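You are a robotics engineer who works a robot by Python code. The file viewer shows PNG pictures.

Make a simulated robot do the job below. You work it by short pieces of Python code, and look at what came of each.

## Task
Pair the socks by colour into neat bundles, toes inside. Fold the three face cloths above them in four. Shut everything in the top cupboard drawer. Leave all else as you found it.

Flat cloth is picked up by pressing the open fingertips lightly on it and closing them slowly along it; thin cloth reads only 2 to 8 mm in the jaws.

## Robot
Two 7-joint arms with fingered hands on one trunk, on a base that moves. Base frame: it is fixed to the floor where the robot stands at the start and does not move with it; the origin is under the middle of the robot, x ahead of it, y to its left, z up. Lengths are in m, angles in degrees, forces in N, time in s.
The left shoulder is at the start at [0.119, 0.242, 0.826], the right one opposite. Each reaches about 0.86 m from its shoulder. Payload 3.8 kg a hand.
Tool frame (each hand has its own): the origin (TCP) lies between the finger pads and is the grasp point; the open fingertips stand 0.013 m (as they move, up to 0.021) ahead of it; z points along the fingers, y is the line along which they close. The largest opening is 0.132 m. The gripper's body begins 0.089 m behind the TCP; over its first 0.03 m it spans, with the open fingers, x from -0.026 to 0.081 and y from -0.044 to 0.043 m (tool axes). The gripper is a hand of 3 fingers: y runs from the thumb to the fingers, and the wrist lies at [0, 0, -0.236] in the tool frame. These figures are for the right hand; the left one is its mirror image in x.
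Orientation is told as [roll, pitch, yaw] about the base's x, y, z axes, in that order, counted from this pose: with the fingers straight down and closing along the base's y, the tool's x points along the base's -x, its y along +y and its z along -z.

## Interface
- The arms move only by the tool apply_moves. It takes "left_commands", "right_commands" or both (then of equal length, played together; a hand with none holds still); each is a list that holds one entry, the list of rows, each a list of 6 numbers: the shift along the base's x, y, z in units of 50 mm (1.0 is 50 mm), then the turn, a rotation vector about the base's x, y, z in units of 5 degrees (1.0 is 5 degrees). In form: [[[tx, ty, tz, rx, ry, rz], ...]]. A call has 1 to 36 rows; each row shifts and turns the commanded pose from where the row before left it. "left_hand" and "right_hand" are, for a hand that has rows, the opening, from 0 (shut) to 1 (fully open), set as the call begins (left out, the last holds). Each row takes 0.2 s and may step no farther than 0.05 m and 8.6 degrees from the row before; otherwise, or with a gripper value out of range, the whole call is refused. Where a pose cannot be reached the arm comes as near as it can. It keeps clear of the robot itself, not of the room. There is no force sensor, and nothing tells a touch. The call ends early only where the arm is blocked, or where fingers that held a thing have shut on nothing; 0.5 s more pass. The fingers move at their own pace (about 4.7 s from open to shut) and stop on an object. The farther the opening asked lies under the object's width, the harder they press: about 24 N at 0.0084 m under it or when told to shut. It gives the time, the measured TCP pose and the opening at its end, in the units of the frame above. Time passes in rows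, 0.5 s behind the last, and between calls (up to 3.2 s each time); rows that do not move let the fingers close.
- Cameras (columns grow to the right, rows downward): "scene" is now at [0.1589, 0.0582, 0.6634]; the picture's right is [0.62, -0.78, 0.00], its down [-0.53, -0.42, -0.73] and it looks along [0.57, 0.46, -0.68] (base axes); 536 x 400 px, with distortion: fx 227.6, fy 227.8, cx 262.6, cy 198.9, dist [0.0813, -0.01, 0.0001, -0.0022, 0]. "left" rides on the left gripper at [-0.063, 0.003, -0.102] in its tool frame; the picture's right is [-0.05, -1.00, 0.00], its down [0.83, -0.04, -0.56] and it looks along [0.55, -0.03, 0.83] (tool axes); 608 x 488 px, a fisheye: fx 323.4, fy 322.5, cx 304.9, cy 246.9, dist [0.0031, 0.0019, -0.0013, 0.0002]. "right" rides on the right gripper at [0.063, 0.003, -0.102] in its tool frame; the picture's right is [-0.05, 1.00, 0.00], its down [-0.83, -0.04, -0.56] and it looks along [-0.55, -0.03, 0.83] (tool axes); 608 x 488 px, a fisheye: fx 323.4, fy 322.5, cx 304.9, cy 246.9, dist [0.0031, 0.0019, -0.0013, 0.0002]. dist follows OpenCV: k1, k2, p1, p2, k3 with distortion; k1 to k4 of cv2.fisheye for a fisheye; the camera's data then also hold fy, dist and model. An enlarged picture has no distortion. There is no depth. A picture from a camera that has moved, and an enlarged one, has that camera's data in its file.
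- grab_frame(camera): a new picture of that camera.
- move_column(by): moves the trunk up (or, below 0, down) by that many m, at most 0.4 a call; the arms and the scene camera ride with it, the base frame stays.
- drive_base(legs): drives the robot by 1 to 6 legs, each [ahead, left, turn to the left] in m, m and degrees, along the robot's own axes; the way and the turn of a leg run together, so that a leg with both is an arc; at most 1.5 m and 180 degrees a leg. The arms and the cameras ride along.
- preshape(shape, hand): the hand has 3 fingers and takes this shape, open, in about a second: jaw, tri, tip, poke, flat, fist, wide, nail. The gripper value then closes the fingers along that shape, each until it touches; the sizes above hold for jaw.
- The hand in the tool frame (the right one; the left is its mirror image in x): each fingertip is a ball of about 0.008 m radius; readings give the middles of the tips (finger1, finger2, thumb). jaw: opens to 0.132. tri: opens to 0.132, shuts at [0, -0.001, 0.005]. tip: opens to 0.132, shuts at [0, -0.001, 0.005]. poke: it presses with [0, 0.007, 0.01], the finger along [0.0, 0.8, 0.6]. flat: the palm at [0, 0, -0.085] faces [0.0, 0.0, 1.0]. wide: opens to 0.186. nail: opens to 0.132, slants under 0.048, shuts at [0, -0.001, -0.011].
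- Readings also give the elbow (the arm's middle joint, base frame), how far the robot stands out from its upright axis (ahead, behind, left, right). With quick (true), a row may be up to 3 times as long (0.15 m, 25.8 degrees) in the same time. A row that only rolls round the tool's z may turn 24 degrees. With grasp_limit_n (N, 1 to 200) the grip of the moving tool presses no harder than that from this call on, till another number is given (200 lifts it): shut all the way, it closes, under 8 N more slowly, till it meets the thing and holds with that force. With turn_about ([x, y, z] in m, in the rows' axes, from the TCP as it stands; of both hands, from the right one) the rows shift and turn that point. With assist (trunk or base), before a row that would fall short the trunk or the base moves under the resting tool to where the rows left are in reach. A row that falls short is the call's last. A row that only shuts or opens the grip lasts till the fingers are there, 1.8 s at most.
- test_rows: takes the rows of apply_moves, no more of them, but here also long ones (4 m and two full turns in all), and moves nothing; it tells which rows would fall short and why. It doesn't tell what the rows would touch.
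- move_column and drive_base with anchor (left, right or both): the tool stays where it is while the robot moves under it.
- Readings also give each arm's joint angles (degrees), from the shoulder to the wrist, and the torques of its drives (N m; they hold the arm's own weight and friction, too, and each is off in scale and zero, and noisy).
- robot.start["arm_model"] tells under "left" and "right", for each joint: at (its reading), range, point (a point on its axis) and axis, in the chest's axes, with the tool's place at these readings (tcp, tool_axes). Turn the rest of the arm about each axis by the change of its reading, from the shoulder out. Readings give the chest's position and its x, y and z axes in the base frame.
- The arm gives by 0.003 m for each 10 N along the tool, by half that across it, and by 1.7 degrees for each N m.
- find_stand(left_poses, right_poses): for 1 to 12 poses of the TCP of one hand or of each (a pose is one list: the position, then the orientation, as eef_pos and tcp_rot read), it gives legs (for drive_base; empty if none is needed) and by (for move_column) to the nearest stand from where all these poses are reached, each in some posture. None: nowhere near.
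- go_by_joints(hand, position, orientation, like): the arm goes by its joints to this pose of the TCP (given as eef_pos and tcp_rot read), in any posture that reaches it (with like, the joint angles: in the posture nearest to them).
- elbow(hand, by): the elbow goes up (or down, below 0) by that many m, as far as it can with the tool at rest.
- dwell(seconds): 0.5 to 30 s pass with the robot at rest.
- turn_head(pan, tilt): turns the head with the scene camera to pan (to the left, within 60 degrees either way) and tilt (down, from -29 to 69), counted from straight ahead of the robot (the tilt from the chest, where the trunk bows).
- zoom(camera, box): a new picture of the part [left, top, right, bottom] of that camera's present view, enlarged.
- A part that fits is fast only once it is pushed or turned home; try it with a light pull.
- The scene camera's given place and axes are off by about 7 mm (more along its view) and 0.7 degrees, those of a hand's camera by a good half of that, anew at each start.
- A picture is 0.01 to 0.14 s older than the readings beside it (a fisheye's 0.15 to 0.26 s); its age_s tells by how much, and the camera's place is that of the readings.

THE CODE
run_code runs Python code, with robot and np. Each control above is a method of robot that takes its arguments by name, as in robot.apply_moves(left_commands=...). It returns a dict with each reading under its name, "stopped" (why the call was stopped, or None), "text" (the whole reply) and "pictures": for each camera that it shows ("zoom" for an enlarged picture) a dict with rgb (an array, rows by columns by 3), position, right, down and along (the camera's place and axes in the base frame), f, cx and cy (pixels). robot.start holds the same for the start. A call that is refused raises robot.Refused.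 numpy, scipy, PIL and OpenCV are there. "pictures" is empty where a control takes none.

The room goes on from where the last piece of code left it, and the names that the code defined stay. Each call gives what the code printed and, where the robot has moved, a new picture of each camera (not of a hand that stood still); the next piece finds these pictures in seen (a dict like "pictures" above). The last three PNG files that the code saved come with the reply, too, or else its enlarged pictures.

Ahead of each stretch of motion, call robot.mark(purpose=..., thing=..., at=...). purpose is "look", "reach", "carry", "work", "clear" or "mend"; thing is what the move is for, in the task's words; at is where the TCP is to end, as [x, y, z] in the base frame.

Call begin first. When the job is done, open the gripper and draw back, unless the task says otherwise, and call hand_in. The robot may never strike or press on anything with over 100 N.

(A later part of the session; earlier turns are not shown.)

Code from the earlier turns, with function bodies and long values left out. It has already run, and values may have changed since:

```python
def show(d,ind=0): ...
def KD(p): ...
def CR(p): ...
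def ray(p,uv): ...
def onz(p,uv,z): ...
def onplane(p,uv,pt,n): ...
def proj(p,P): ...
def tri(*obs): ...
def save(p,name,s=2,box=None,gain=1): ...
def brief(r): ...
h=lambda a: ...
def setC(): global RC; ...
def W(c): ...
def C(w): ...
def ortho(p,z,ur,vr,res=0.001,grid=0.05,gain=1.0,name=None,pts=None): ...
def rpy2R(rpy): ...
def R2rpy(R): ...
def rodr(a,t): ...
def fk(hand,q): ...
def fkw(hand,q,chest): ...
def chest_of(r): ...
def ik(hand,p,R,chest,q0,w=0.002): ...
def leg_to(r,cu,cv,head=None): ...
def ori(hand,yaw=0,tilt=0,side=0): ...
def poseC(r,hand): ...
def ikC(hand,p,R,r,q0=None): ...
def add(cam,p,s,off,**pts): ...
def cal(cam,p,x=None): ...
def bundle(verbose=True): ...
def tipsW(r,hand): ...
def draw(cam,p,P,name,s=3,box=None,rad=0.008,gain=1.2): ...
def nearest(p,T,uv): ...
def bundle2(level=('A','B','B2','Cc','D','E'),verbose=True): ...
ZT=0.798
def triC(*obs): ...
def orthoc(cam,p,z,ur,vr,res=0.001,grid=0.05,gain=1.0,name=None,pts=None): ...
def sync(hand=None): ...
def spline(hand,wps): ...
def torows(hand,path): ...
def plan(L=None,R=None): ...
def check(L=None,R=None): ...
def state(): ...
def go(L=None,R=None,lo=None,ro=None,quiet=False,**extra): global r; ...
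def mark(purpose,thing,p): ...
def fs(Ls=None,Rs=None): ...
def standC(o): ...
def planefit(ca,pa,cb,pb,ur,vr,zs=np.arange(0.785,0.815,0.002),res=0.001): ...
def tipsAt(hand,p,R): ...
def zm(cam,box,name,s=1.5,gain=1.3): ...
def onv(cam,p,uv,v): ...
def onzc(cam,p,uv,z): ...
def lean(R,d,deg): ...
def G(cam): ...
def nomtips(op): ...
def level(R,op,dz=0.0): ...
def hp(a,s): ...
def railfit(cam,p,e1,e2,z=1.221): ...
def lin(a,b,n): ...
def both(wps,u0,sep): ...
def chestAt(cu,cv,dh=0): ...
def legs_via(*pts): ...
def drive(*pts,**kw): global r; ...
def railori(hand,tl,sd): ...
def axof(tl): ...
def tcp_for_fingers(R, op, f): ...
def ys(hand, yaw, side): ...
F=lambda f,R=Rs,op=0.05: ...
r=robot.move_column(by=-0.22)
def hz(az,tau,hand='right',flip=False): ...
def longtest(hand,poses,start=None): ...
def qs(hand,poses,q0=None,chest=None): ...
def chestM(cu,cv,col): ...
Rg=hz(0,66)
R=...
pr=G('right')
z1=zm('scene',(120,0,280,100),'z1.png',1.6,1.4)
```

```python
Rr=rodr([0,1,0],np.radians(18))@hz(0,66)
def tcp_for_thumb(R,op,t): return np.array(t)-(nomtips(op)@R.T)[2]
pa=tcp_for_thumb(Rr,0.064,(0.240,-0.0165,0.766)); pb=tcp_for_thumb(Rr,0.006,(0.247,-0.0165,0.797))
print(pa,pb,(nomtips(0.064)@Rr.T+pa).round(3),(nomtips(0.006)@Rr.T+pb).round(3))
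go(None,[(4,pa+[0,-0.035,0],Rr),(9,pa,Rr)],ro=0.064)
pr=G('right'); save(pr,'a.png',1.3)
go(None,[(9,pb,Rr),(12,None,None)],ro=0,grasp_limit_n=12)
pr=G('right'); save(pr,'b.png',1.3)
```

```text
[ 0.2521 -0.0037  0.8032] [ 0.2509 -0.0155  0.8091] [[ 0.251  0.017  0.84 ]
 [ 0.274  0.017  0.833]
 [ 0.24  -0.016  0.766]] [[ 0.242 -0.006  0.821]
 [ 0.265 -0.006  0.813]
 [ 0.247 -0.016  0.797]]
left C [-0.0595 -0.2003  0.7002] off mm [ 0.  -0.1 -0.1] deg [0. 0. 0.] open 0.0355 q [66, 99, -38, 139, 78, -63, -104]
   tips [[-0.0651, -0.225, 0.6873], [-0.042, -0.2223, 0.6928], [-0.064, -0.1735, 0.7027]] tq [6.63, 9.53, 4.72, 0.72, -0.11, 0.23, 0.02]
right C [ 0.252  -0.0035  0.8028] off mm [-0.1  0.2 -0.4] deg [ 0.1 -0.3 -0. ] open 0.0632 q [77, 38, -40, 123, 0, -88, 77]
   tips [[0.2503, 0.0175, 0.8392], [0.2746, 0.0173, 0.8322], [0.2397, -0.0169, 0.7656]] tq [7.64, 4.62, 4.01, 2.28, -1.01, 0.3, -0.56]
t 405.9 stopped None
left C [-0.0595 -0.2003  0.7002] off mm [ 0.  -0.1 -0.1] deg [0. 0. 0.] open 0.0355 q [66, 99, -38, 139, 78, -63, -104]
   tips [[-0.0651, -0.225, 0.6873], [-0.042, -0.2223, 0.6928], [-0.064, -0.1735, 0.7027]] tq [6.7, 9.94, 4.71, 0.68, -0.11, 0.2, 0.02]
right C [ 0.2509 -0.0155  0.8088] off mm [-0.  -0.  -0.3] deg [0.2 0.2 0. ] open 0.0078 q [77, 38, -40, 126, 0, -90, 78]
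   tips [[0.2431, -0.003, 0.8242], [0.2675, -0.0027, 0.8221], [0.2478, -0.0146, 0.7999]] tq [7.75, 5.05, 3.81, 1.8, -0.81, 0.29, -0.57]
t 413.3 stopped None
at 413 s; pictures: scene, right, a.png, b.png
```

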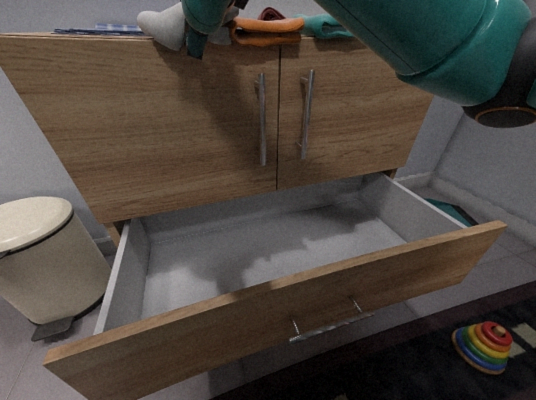

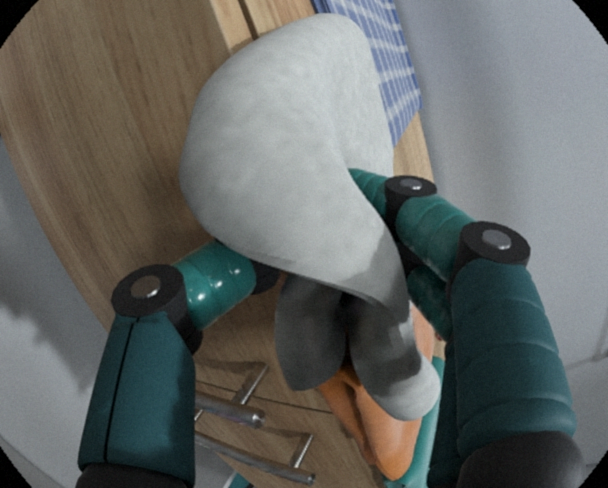

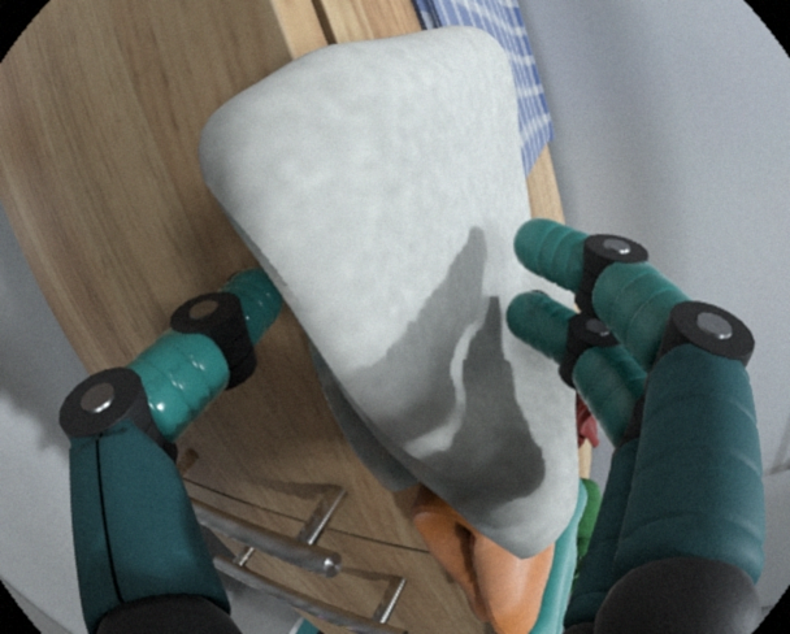

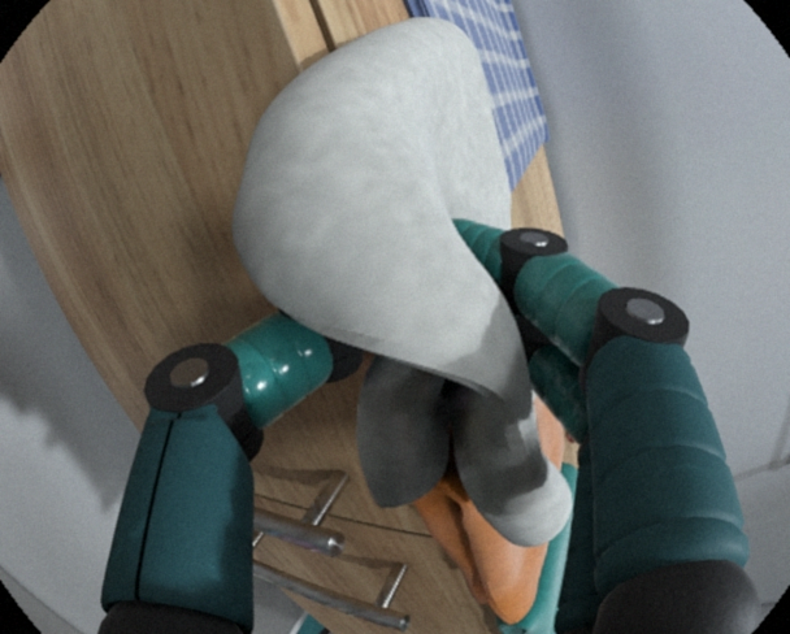

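```python
mark('carry','grey face cloth',(0.185,-0.13,0.335))
R=[(6,(0.248,-0.028,0.86),hz(4,64)),(13,(0.25,-0.085,0.895),hz(30,58))]
check(None,R); go(None,R)
pl=G('left'); save(pl,'a.png',1.3,gain=1.5)
```

```text
right_commands 13 max step 0.013 m 5.1 deg
every row is in reach
right fingertips at the last pose, as now bent (base frame): [[0.513, 0.061, 0.905], [0.535, 0.07, 0.911], [0.528, 0.052, 0.885]]
left C [-0.0595 -0.2003  0.7001] off mm [ 0.  -0.1 -0.2] deg [0. 0. 0.] open 0.0355 q [66, 99, -38, 139, 78, -63, -104]
   tips [[-0.0651, -0.225, 0.6872], [-0.042, -0.2223, 0.6927], [-0.064, -0.1735, 0.7026]] tq [6.89, 9.48, 4.81, 0.9, -0.13, 0.14, 0.0]
right C [ 0.25   -0.0854  0.8952] off mm [ 0.  -0.4  0.2] deg [-0.   0.2 -0.1] open 0.0074 q [86, 50, -25, 137, 43, -92, 48]
   tips [[0.2332, -0.0794, 0.906], [0.2535, -0.0663, 0.9099], [0.2504, -0.0851, 0.8886]] tq [6.43, 6.91, 3.77, 0.12, -0.73, 0.4, -0.56]
t 416.2 stopped None
at 416 s; pictures: scene, right, a.png
```

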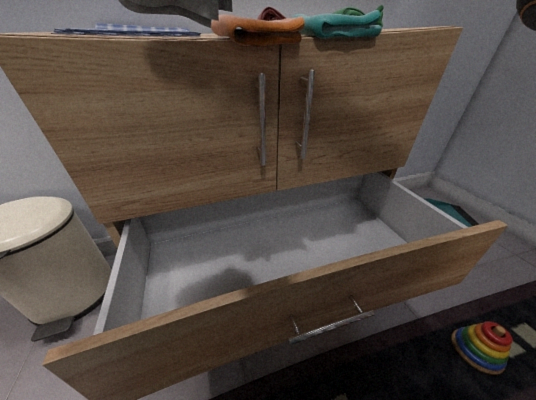

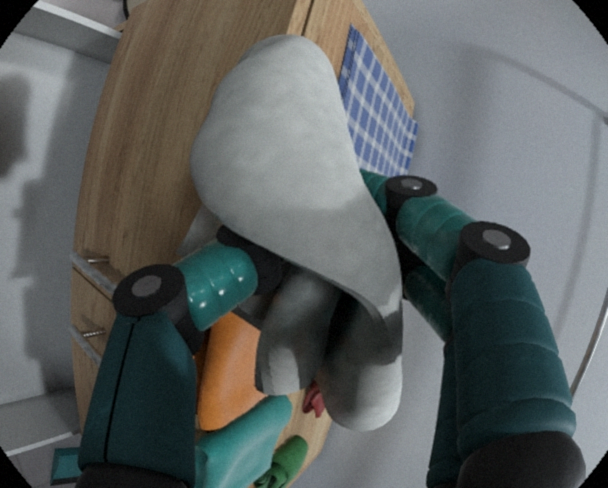

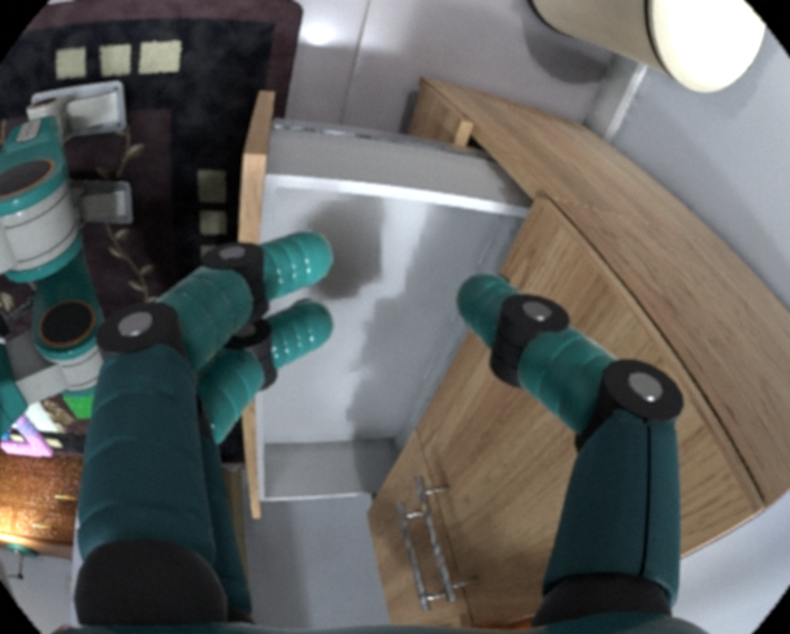

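```python
R=[(9,(0.238,-0.135,0.84),hz(72,54)),(16,(0.222,-0.128,0.66),hz(87,52)),(23,(0.205,-0.122,0.47),hz(88,50))]
check(None,R); go(None,R)
ps=G('scene'); pl=G('left')
z1=zm('scene',(100,170,330,340),'z1.png',1.6,1.5)
```

```text
right_commands 23 max step 0.036 m 6.4 deg
every row is in reach
right fingertips at the last pose, as now bent (base frame): [[0.457, 0.019, 0.479], [0.462, 0.043, 0.483], [0.476, 0.026, 0.462]]
left C [-0.0594 -0.2002  0.7002] off mm [ 0.1 -0.1 -0.1] deg [0. 0. 0.] open 0.0355 q [66, 99, -38, 139, 78, -63, -104]
   tips [[-0.065, -0.2249, 0.6873], [-0.0419, -0.2223, 0.6928], [-0.0639, -0.1735, 0.7027]] tq [6.38, 10.37, 4.8, 0.67, -0.16, 0.21, -0.02]
right C [ 0.2045 -0.1221  0.4697] off mm [-0.5 -0.1 -0.3] deg [0.  0.2 0.1] open 0.0074 q [58, 33, -35, 77, 84, -54, -70]
   tips [[0.1878, -0.1337, 0.4784], [0.1878, -0.1098, 0.4831], [0.2053, -0.1217, 0.4632]] tq [6.8, 5.59, 3.27, 3.38, 0.54, 0.23, -0.66]
t 421.9 stopped None
at 422 s; pictures: scene, right, z1.png
```

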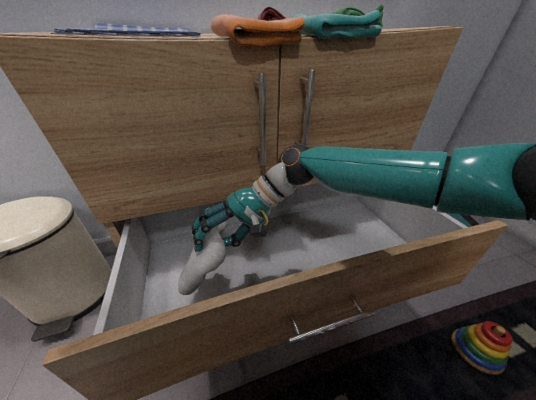

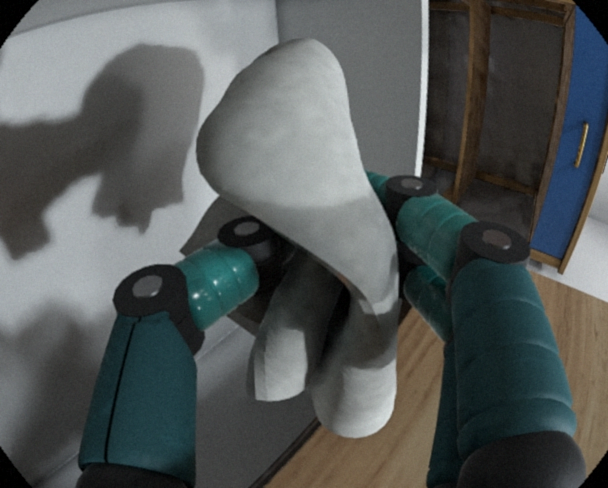

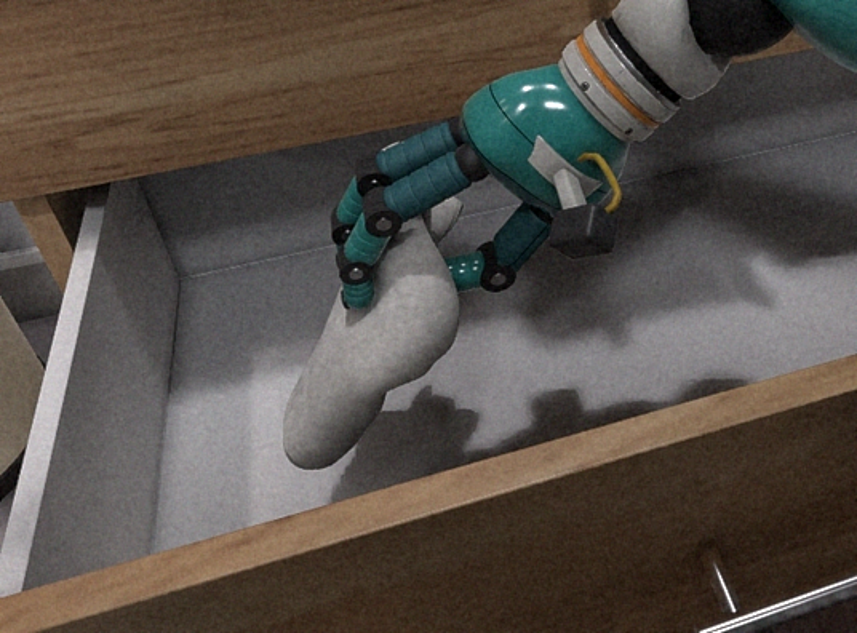

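```python
pr=G('right')
def onu(cam,p,uv,u): return C(onplane(cal(cam,p),uv,W([u,0,0]),RC[:,0]))
for u in (0.038,0.043): print(onu('right',pr,(276,12),u).round(3),onu('right',pr,(277,40),u).round(3),onu('right',pr,(419,100),u).round(3),onu('scene',z1,hp((179,277),1.6),u).round(3))
for v in (-0.232,-0.237,-0.242): print(onv('right',pr,(20,31),v).round(3),onv('right',pr,(140,3),v).round(3))
print('cloth far end',onv('scene',z1,hp((300,465),1.6),-0.19).round(3))
save(pl,'a.png',1.5,gain=1.6)
```

```text
[[ 0.038 -0.22   0.307]] [[ 0.038 -0.192  0.305]] [[ 0.038 -0.141  0.446]] [[0.038 0.105 0.304]]
[[ 0.043 -0.219  0.312]] [[ 0.043 -0.192  0.31 ]] [[ 0.043 -0.142  0.448]] [[0.043 0.089 0.318]]
[[ 0.257 -0.232  0.32 ]] [[ 0.178 -0.232  0.32 ]]
[[ 0.255 -0.237  0.299]] [[ 0.168 -0.237  0.299]]
[[ 0.254 -0.242  0.278]] [[ 0.158 -0.242  0.278]]
cloth far end [[ 0.148 -0.19   0.436]]
at 422 s; pictures: a.png
```

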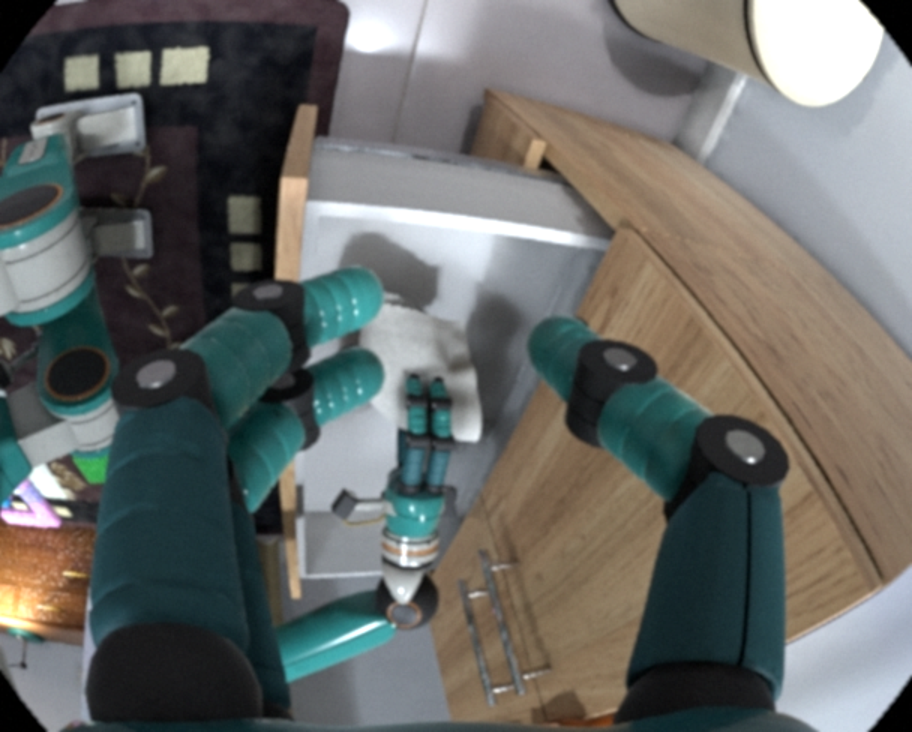

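```python
R=[(6,(0.168,-0.114,0.41),hz(88,52)),(14,(0.182,-0.112,0.342),hz(88,50))]
check(None,R); go(None,R)
ps=G('scene'); pl=G('left')
z1=zm('scene',(100,200,300,340),'z1.png',1.6,1.5)
z2=zm('left',(200,150,360,310),'z2.png',1.3,1.5)
```

```text
right_commands 14 max step 0.016 m 0.4 deg
every row is in reach
right fingertips at the last pose, as now bent (base frame): [[0.437, 0.035, 0.35], [0.443, 0.058, 0.355], [0.457, 0.042, 0.334]]
left C [-0.0595 -0.2003  0.7002] off mm [ 0.  -0.1 -0.1] deg [0. 0. 0.] open 0.0355 q [66, 99, -38, 139, 78, -63, -104]
   tips [[-0.0651, -0.225, 0.6873], [-0.042, -0.2223, 0.6928], [-0.064, -0.1735, 0.7027]] tq [6.48, 10.09, 4.84, 0.69, -0.12, 0.21, 0.01]
right C [ 0.1816 -0.1114  0.342 ] off mm [-0.4  0.6  0. ] deg [-0.1  0.1  0.2] open 0.0074 q [69, 12, -28, 23, 95, -52, -111]
   tips [[0.1649, -0.123, 0.3506], [0.1648, -0.0991, 0.3554], [0.1824, -0.111, 0.3355]] tq [7.8, 3.66, 1.32, 2.94, 0.54, -0.26, -0.52]
t 425.6 stopped None
at 426 s; pictures: scene, right, z1.png, z2.png
```

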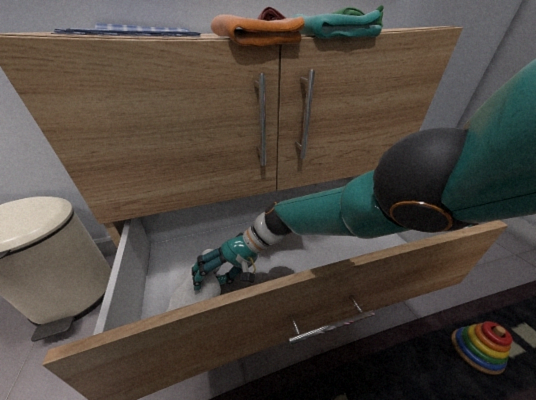

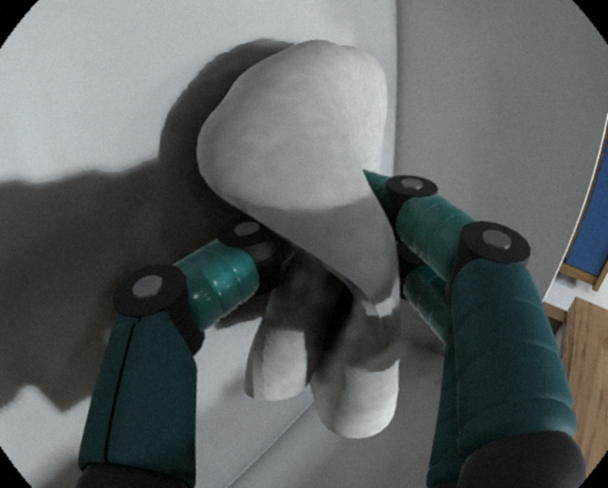

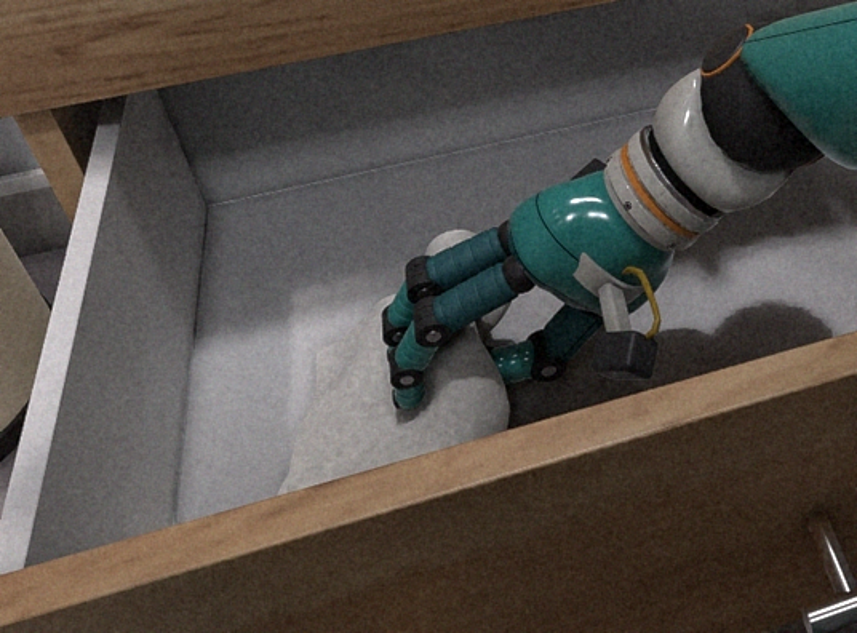

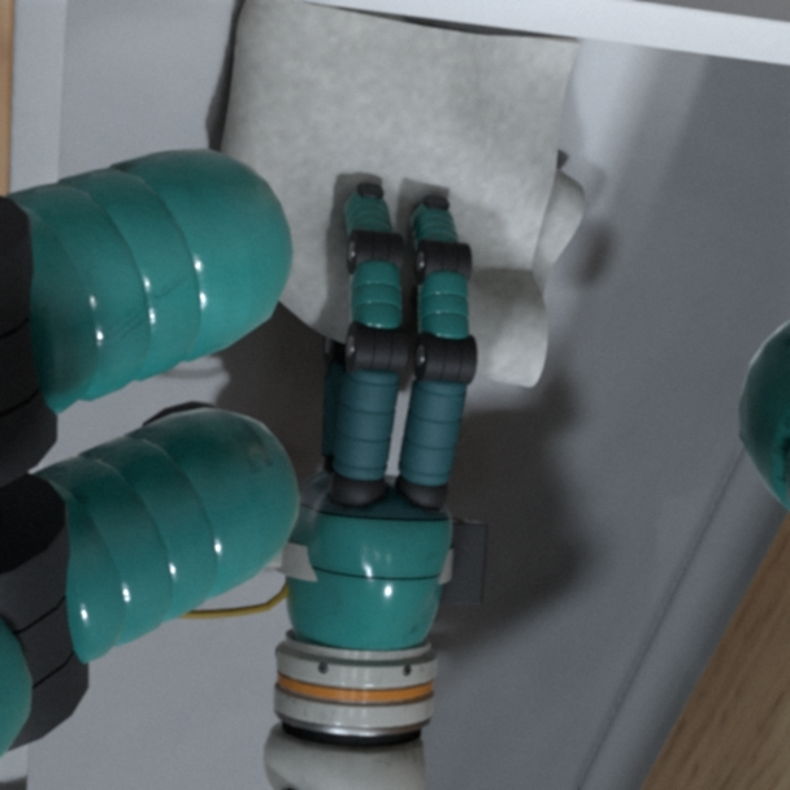

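```python
z3=zm('right',(150,200,420,460),'z3.png',1.4,2.4)
z2=zm('left',(285,145,345,235),'z2.png',1.3,1.5)
z1=zm('scene',(160,235,245,305),'z1.png',1.6,1.9)
```

```text
at 426 s; pictures: z3.png, z2.png, z1.png
```

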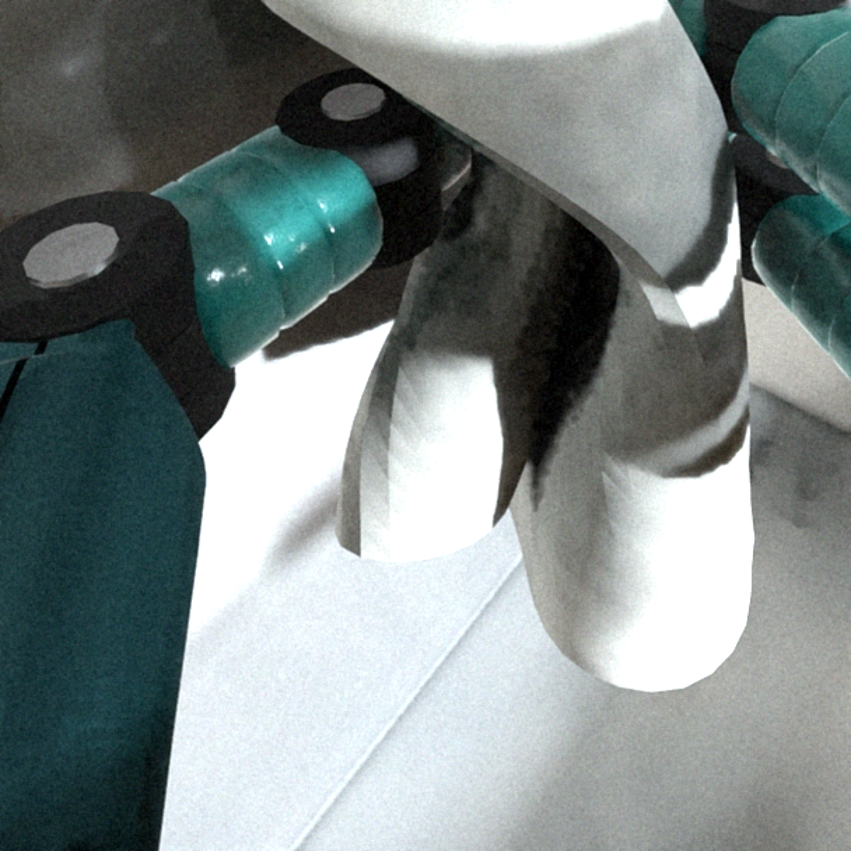

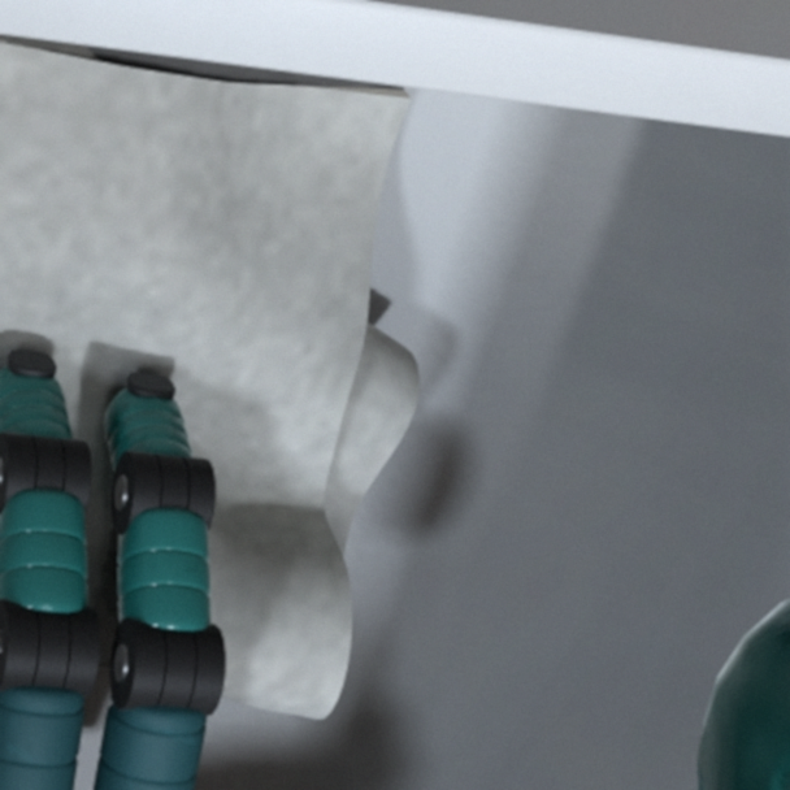

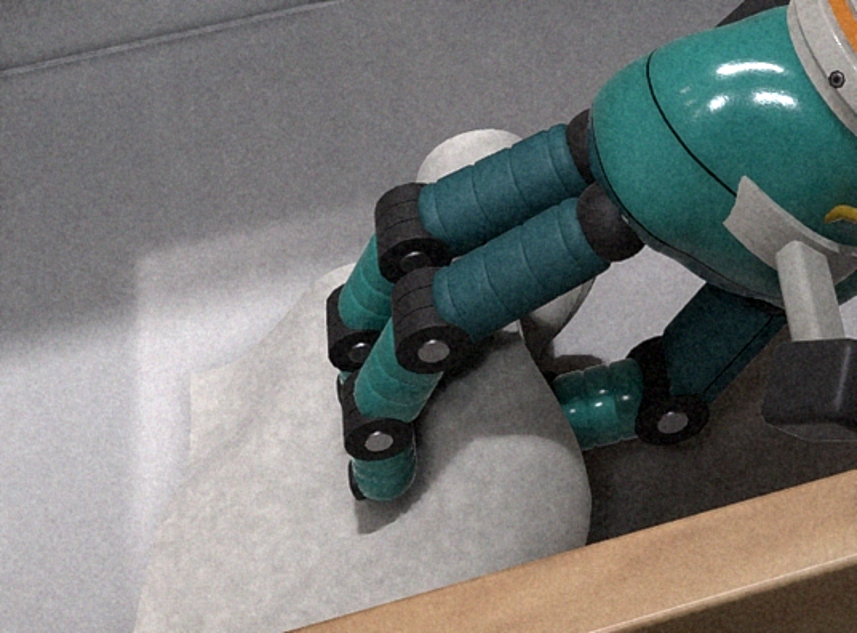

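```python
R=[(5,(0.203,-0.112,0.358),hz(88,52)),(10,(0.230,-0.112,0.341),hz(88,52))]
go(None,R)
z2=zm('left',(230,145,360,260),'z2.png',1.3,1.5)
z1=zm('scene',(150,220,290,320),'z1.png',1.6,1.8)
```

```text
left C [-0.0594 -0.2002  0.7002] off mm [ 0.1 -0.1 -0.1] deg [0. 0. 0.] open 0.0355 q [66, 99, -38, 139, 78, -63, -104]
   tips [[-0.065, -0.2249, 0.6873], [-0.0419, -0.2223, 0.6928], [-0.0639, -0.1735, 0.7027]] tq [6.53, 9.69, 4.73, 0.71, -0.14, 0.19, 0.01]
right C [ 0.2308 -0.1111  0.3405] off mm [ 0.8  0.9 -0.5] deg [-0.2 -0.1  0. ] open 0.0074 q [68, 15, -24, 20, 98, -58, -118]
   tips [[0.2144, -0.1226, 0.3497], [0.2145, -0.0987, 0.3544], [0.2314, -0.1106, 0.3339]] tq [7.52, 4.55, 1.2, 2.85, 0.62, -0.36, -0.58]
t 428.0 stopped None
at 428 s; pictures: scene, right, z2.png, z1.png
```

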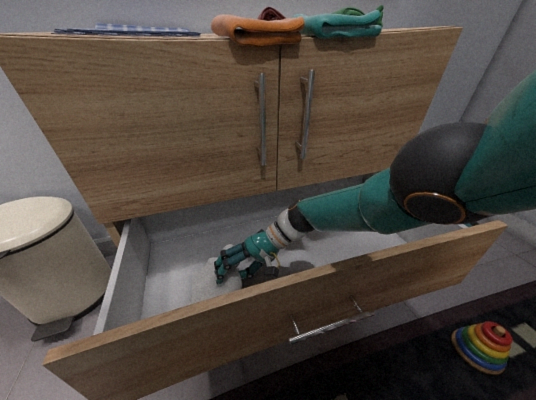

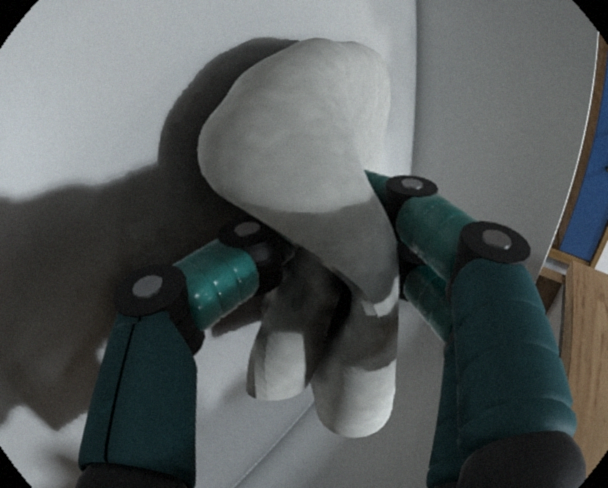

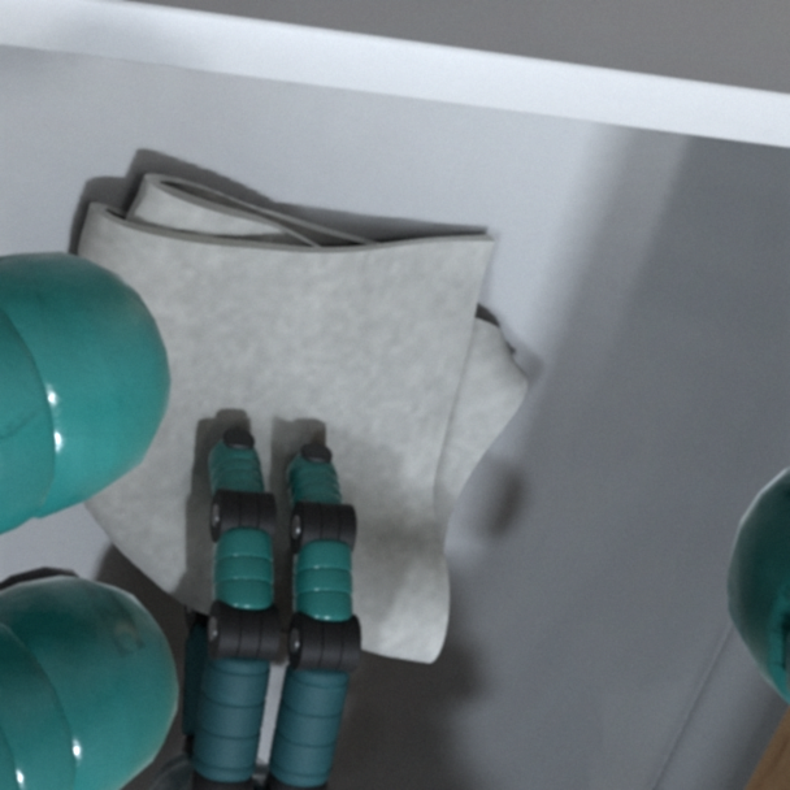

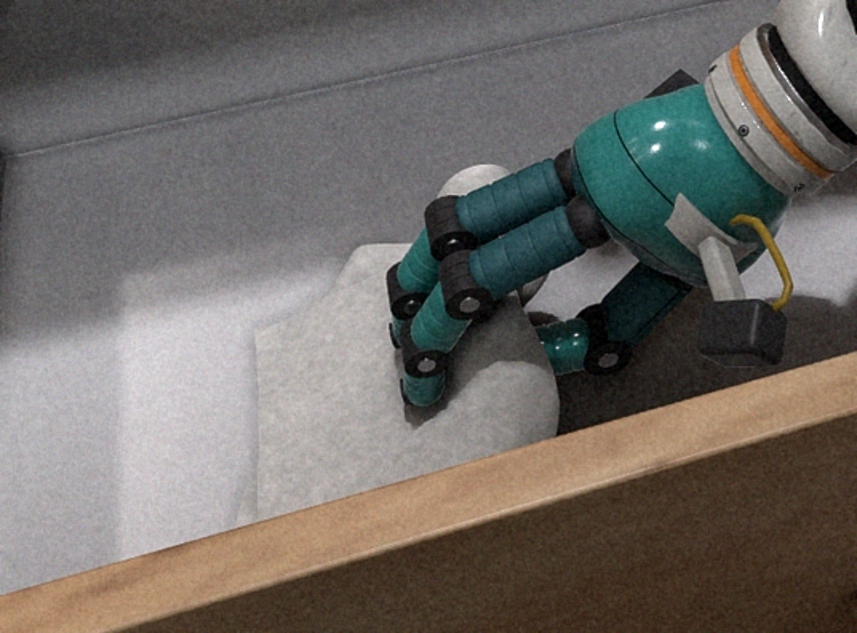

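```python
pr=G('right')
print('top far',triC(('left',z2,hp((493,238),1.3)),('scene',z1,hp((256,330),1.6))))
print('low far',triC(('left',z2,hp((528,378),1.3)),('scene',z1,hp((358,245),1.6))))
print('top near',triC(('left',z2,hp((430,660),1.3)),('scene',z1,hp((470,165),1.6)),('right',pr,(357,436))))
print('low near',triC(('scene',z1,hp((545,275),1.6)),('right',pr,(275,399))))
for p in [(90,205),(150,175),(480,305),(515,350)]: print(p,onzc('left',z2,hp(p,1.3),0.32).round(3))
z4=zm('left',(290,175,330,230),'z4.png',1.3,1.6)
z3=zm('right',(330,230,480,400),'z3.png',1.2,2.0)
```

```text
top far (array([ 0.1512, -0.0483,  0.3167]), [0.0012, 0.0012])
low far (array([ 0.1972, -0.0241,  0.3237]), [0.0, 0.0])
top near (array([ 0.2567, -0.0531,  0.3863]), [0.0049, 0.0089, 0.0059])
low near (array([ 0.2727, -0.0907,  0.3616]), [0.0071, 0.0071])
(90, 205) [[ 0.153 -0.168  0.32 ]]
(150, 175) [[ 0.142 -0.153  0.32 ]]
(480, 305) [[ 0.174 -0.046  0.32 ]]
(515, 350) [[ 0.19 -0.03  0.32]]
at 428 s; pictures: z4.png, z3.png
```

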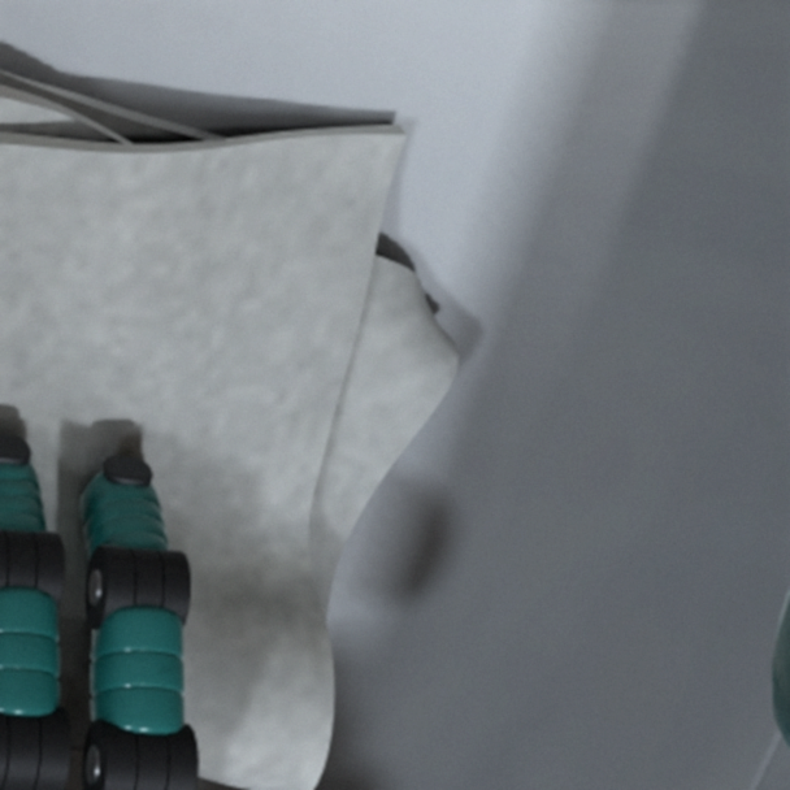

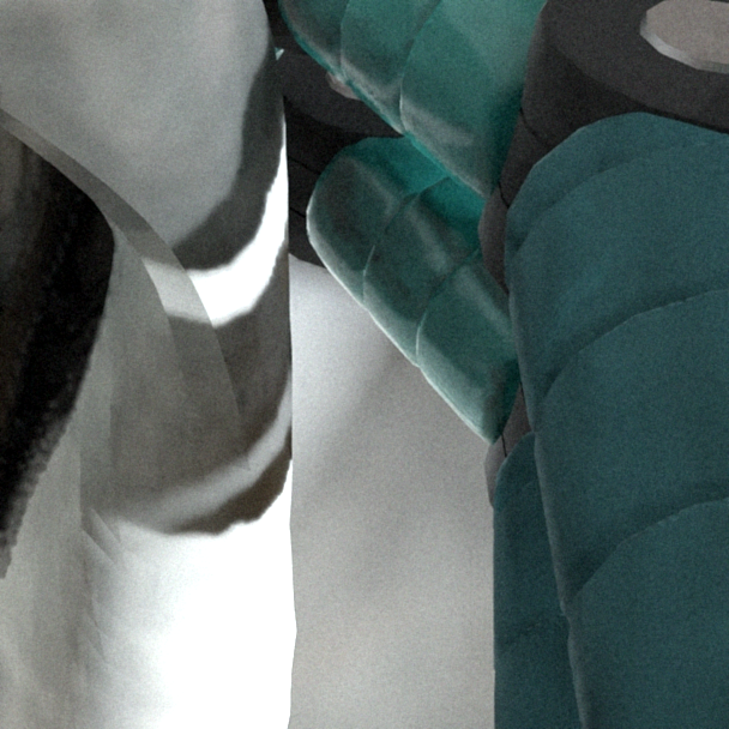

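```python
mark('mend','grey face cloth',(0.225,-0.112,0.341))
R=[(7,(0.205,-0.114,0.43),hz(88,55)),(14,(0.140,-0.116,0.462),hz(88,58))]
check(None,R); go(None,R)
z2=zm('left',(200,150,380,300),'z2.png',1.3,1.5)
z1=zm('scene',(120,200,270,320),'z1.png',1.6,1.8)
```

```text
right_commands 14 max step 0.018 m 0.6 deg
every row is in reach
right fingertips at the last pose, as now bent (base frame): [[0.397, 0.041, 0.472], [0.404, 0.064, 0.477], [0.414, 0.048, 0.455]]
left C [-0.0594 -0.2002  0.7002] off mm [ 0.1 -0.1 -0.1] deg [0. 0. 0.] open 0.0355 q [66, 99, -38, 139, 78, -63, -104]
   tips [[-0.065, -0.2249, 0.6873], [-0.0419, -0.2223, 0.6928], [-0.0639, -0.1735, 0.7027]] tq [6.52, 10.22, 4.89, 0.73, -0.11, 0.21, 0.02]
right C [ 0.1404 -0.1152  0.4618] off mm [ 0.4  0.8 -0.2] deg [ 0.2 -0.2 -0. ] open 0.0074 q [60, 22, -33, 65, 88, -52, -81]
   tips [[0.1249, -0.1268, 0.4725], [0.1259, -0.1027, 0.4781], [0.1403, -0.1156, 0.4554]] tq [6.72, 3.86, 2.4, 3.57, 0.67, 0.08, -0.54]
t 431.3 stopped None
at 432 s; pictures: scene, right, z2.png, z1.png
```

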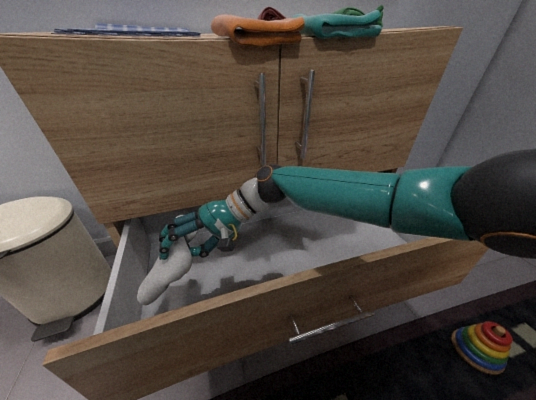

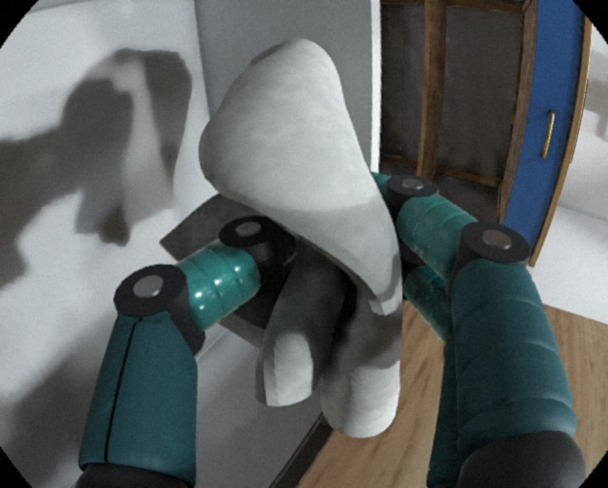

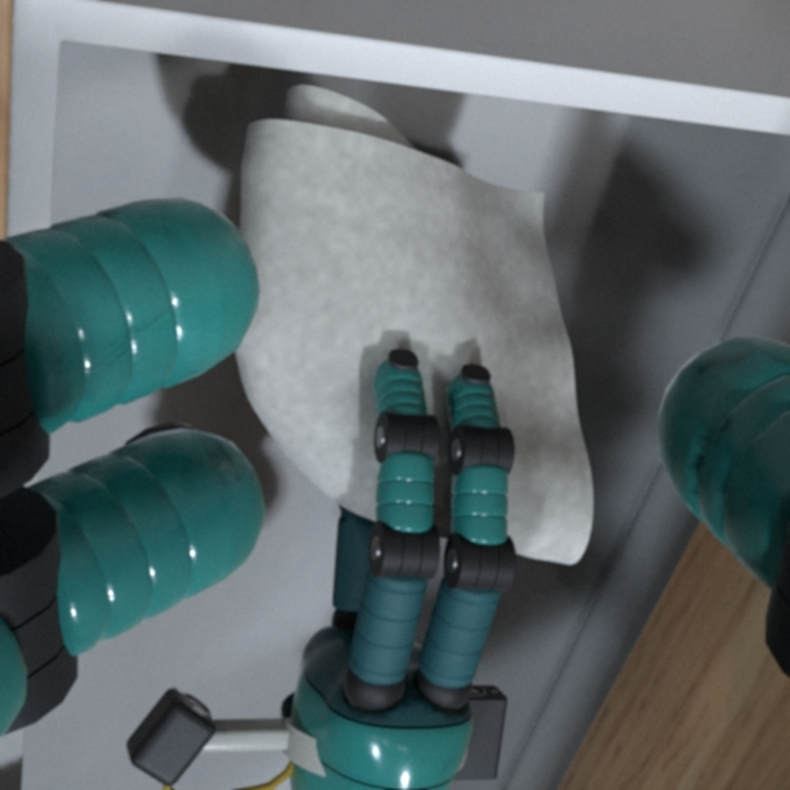

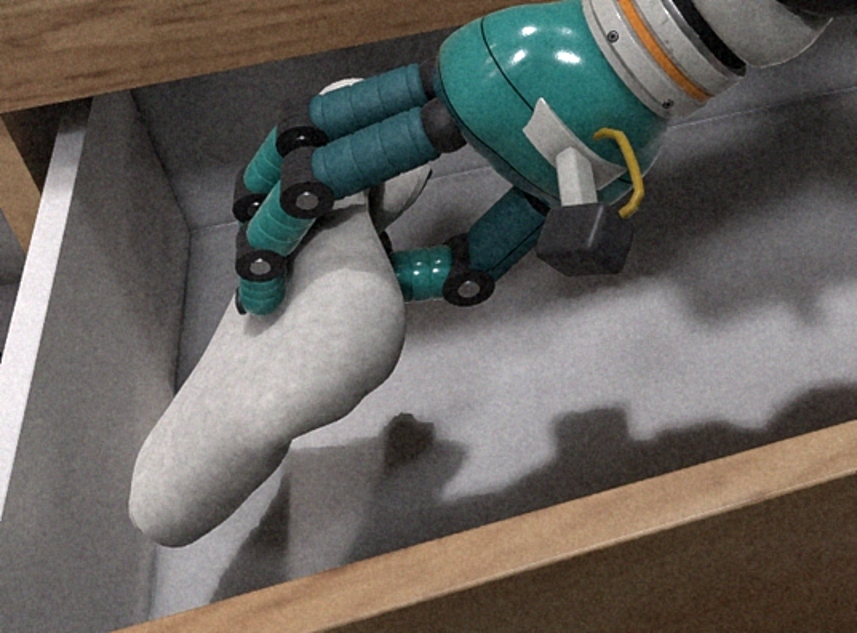

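```python
pr=G('right')
pc=poseC(r,'right')[0]
for z in (0.35,0.36,0.37,0.38,0.39,0.40):
    q=onzc('right',pr,(160,242),z)[0]; print(z,q.round(3),np.linalg.norm(q-pc).round(3))
print('top corner',[ (z,onzc('left',z2,hp((543,194),1.3),z).round(3)) for z in (0.37,0.39,0.41)])
print('fold far',triC(('left',z2,hp((255,122),1.3)),('scene',z1,hp((140,520),1.6))))
```

```text
0.35 [ 0.138 -0.073  0.35 ] 0.12
0.36 [ 0.143 -0.079  0.36 ] 0.108
0.37 [ 0.148 -0.085  0.37 ] 0.097
0.38 [ 0.153 -0.091  0.38 ] 0.086
0.39 [ 0.158 -0.097  0.39 ] 0.076
0.4 [ 0.163 -0.104  0.4  ] 0.067
top corner [(0.37, array([[ 0.12 , -0.048,  0.37 ]])), (0.39, array([[ 0.107, -0.057,  0.39 ]])), (0.41, array([[ 0.095, -0.066,  0.41 ]]))]
fold far (array([ 0.0732, -0.1692,  0.4241]), [0.0011, 0.0011])
at 432 s; pictures: none, as the robot has not moved
```

```python
R=[(5,(0.124,-0.114,0.426),hz(88,60)),(8,(0.150,-0.113,0.411),hz(88,60)),(12,(0.190,-0.112,0.394),hz(88,58)),(16,(0.217,-0.112,0.368),hz(88,55)),(20,(0.226,-0.112,0.341),hz(88,52))]
check(None,R); go(None,R)
z2=zm('left',(230,145,360,260),'z2.png',1.3,1.5)
z1=zm('scene',(150,220,290,320),'z1.png',1.6,1.8)
```

```text
right_commands 20 max step 0.012 m 1.0 deg
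every row is in reach
right fingertips at the last pose, as now bent (base frame): [[0.48, 0.024, 0.35], [0.486, 0.048, 0.354], [0.499, 0.031, 0.334]]
left C [-0.0594 -0.2002  0.7002] off mm [ 0.1 -0.1 -0.1] deg [0. 0. 0.] open 0.0355 q [66, 99, -38, 139, 78, -63, -104]
   tips [[-0.065, -0.2249, 0.6873], [-0.0419, -0.2223, 0.6928], [-0.0639, -0.1735, 0.7027]] tq [6.35, 10.03, 4.83, 0.67, -0.14, 0.22, 0.02]
right C [ 0.2265 -0.1115  0.3409] off mm [ 0.5  0.5 -0.1] deg [ 0.2 -0.  -0.1] open 0.007 q [68, 15, -24, 22, 97, -57, -117]
   tips [[0.2101, -0.1231, 0.35], [0.2106, -0.0991, 0.3553], [0.2272, -0.1102, 0.3341]] tq [7.18, 4.68, 1.52, 2.76, 0.62, -0.35, -0.54]
t 436.2 stopped None
at 436 s; pictures: scene, right, z2.png, z1.png
```

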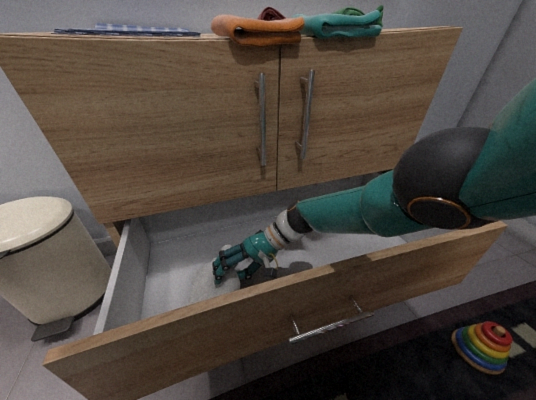

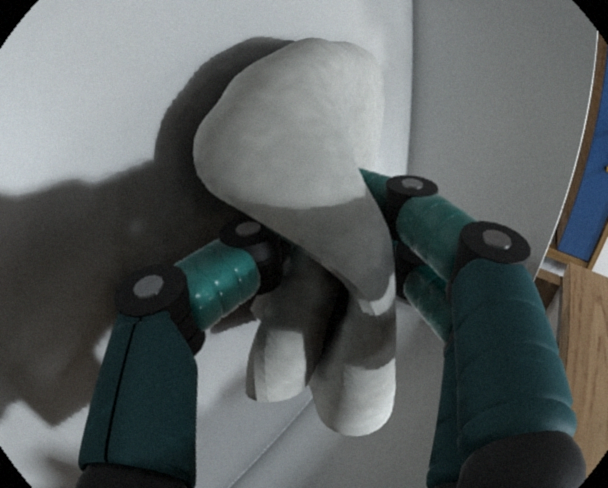

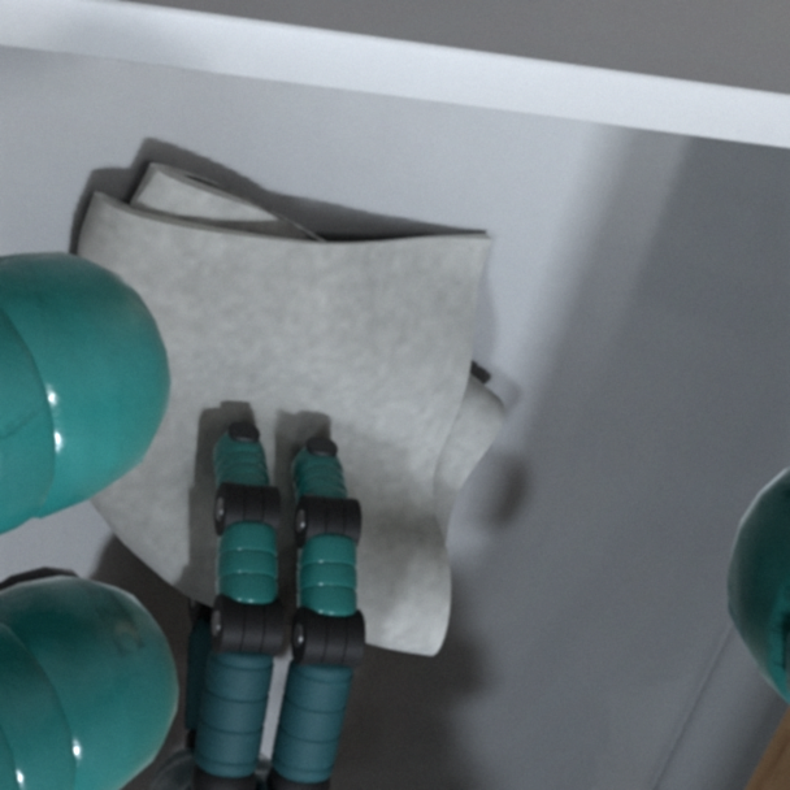

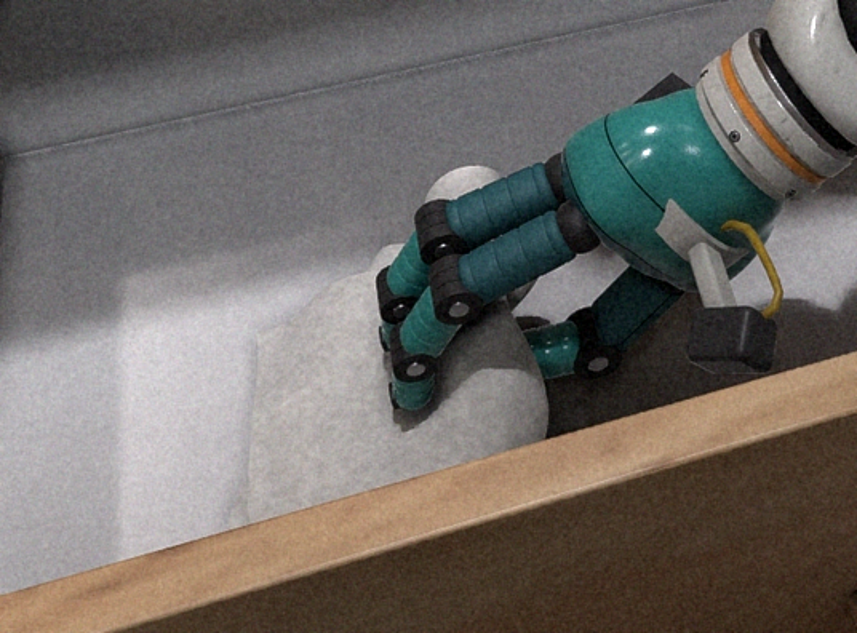

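```python
def lay(tau,til): return rodr([1,0,0],np.radians(til))@hz(90,tau)
R=[(6,(0.205,-0.108,0.425),lay(42,6)),(14,(0.135,-0.098,0.462),lay(14,20))]
check(None,R); go(None,R)
z2=zm('left',(200,150,380,300),'z2.png',1.3,1.5)
z1=zm('scene',(120,190,270,320),'z1.png',1.6,1.8)
```

```text
right_commands 14 max step 0.020 m 5.3 deg
every row is in reach
right fingertips at the last pose, as now bent (base frame): [[0.394, 0.061, 0.455], [0.396, 0.083, 0.467], [0.419, 0.067, 0.457]]
left C [-0.0595 -0.2003  0.7001] off mm [ 0.  -0.1 -0.2] deg [0. 0. 0.] open 0.0355 q [66, 99, -38, 139, 78, -63, -104]
   tips [[-0.0651, -0.225, 0.6872], [-0.042, -0.2223, 0.6927], [-0.064, -0.1735, 0.7026]] tq [6.33, 10.47, 4.89, 0.77, -0.08, 0.28, 0.0]
right C [ 0.1352 -0.0975  0.4614] off mm [ 0.2  0.5 -0.6] deg [0. 0. 0.] open 0.0066 q [71, 19, -54, 81, 25, -68, -26]
   tips [[0.1183, -0.1079, 0.4556], [0.1134, -0.0867, 0.4667], [0.1411, -0.0952, 0.4549]] tq [8.04, 2.16, 2.98, 4.03, -0.43, 0.08, -0.49]
t 439.3 stopped None
at 440 s; pictures: scene, right, z2.png, z1.png
```

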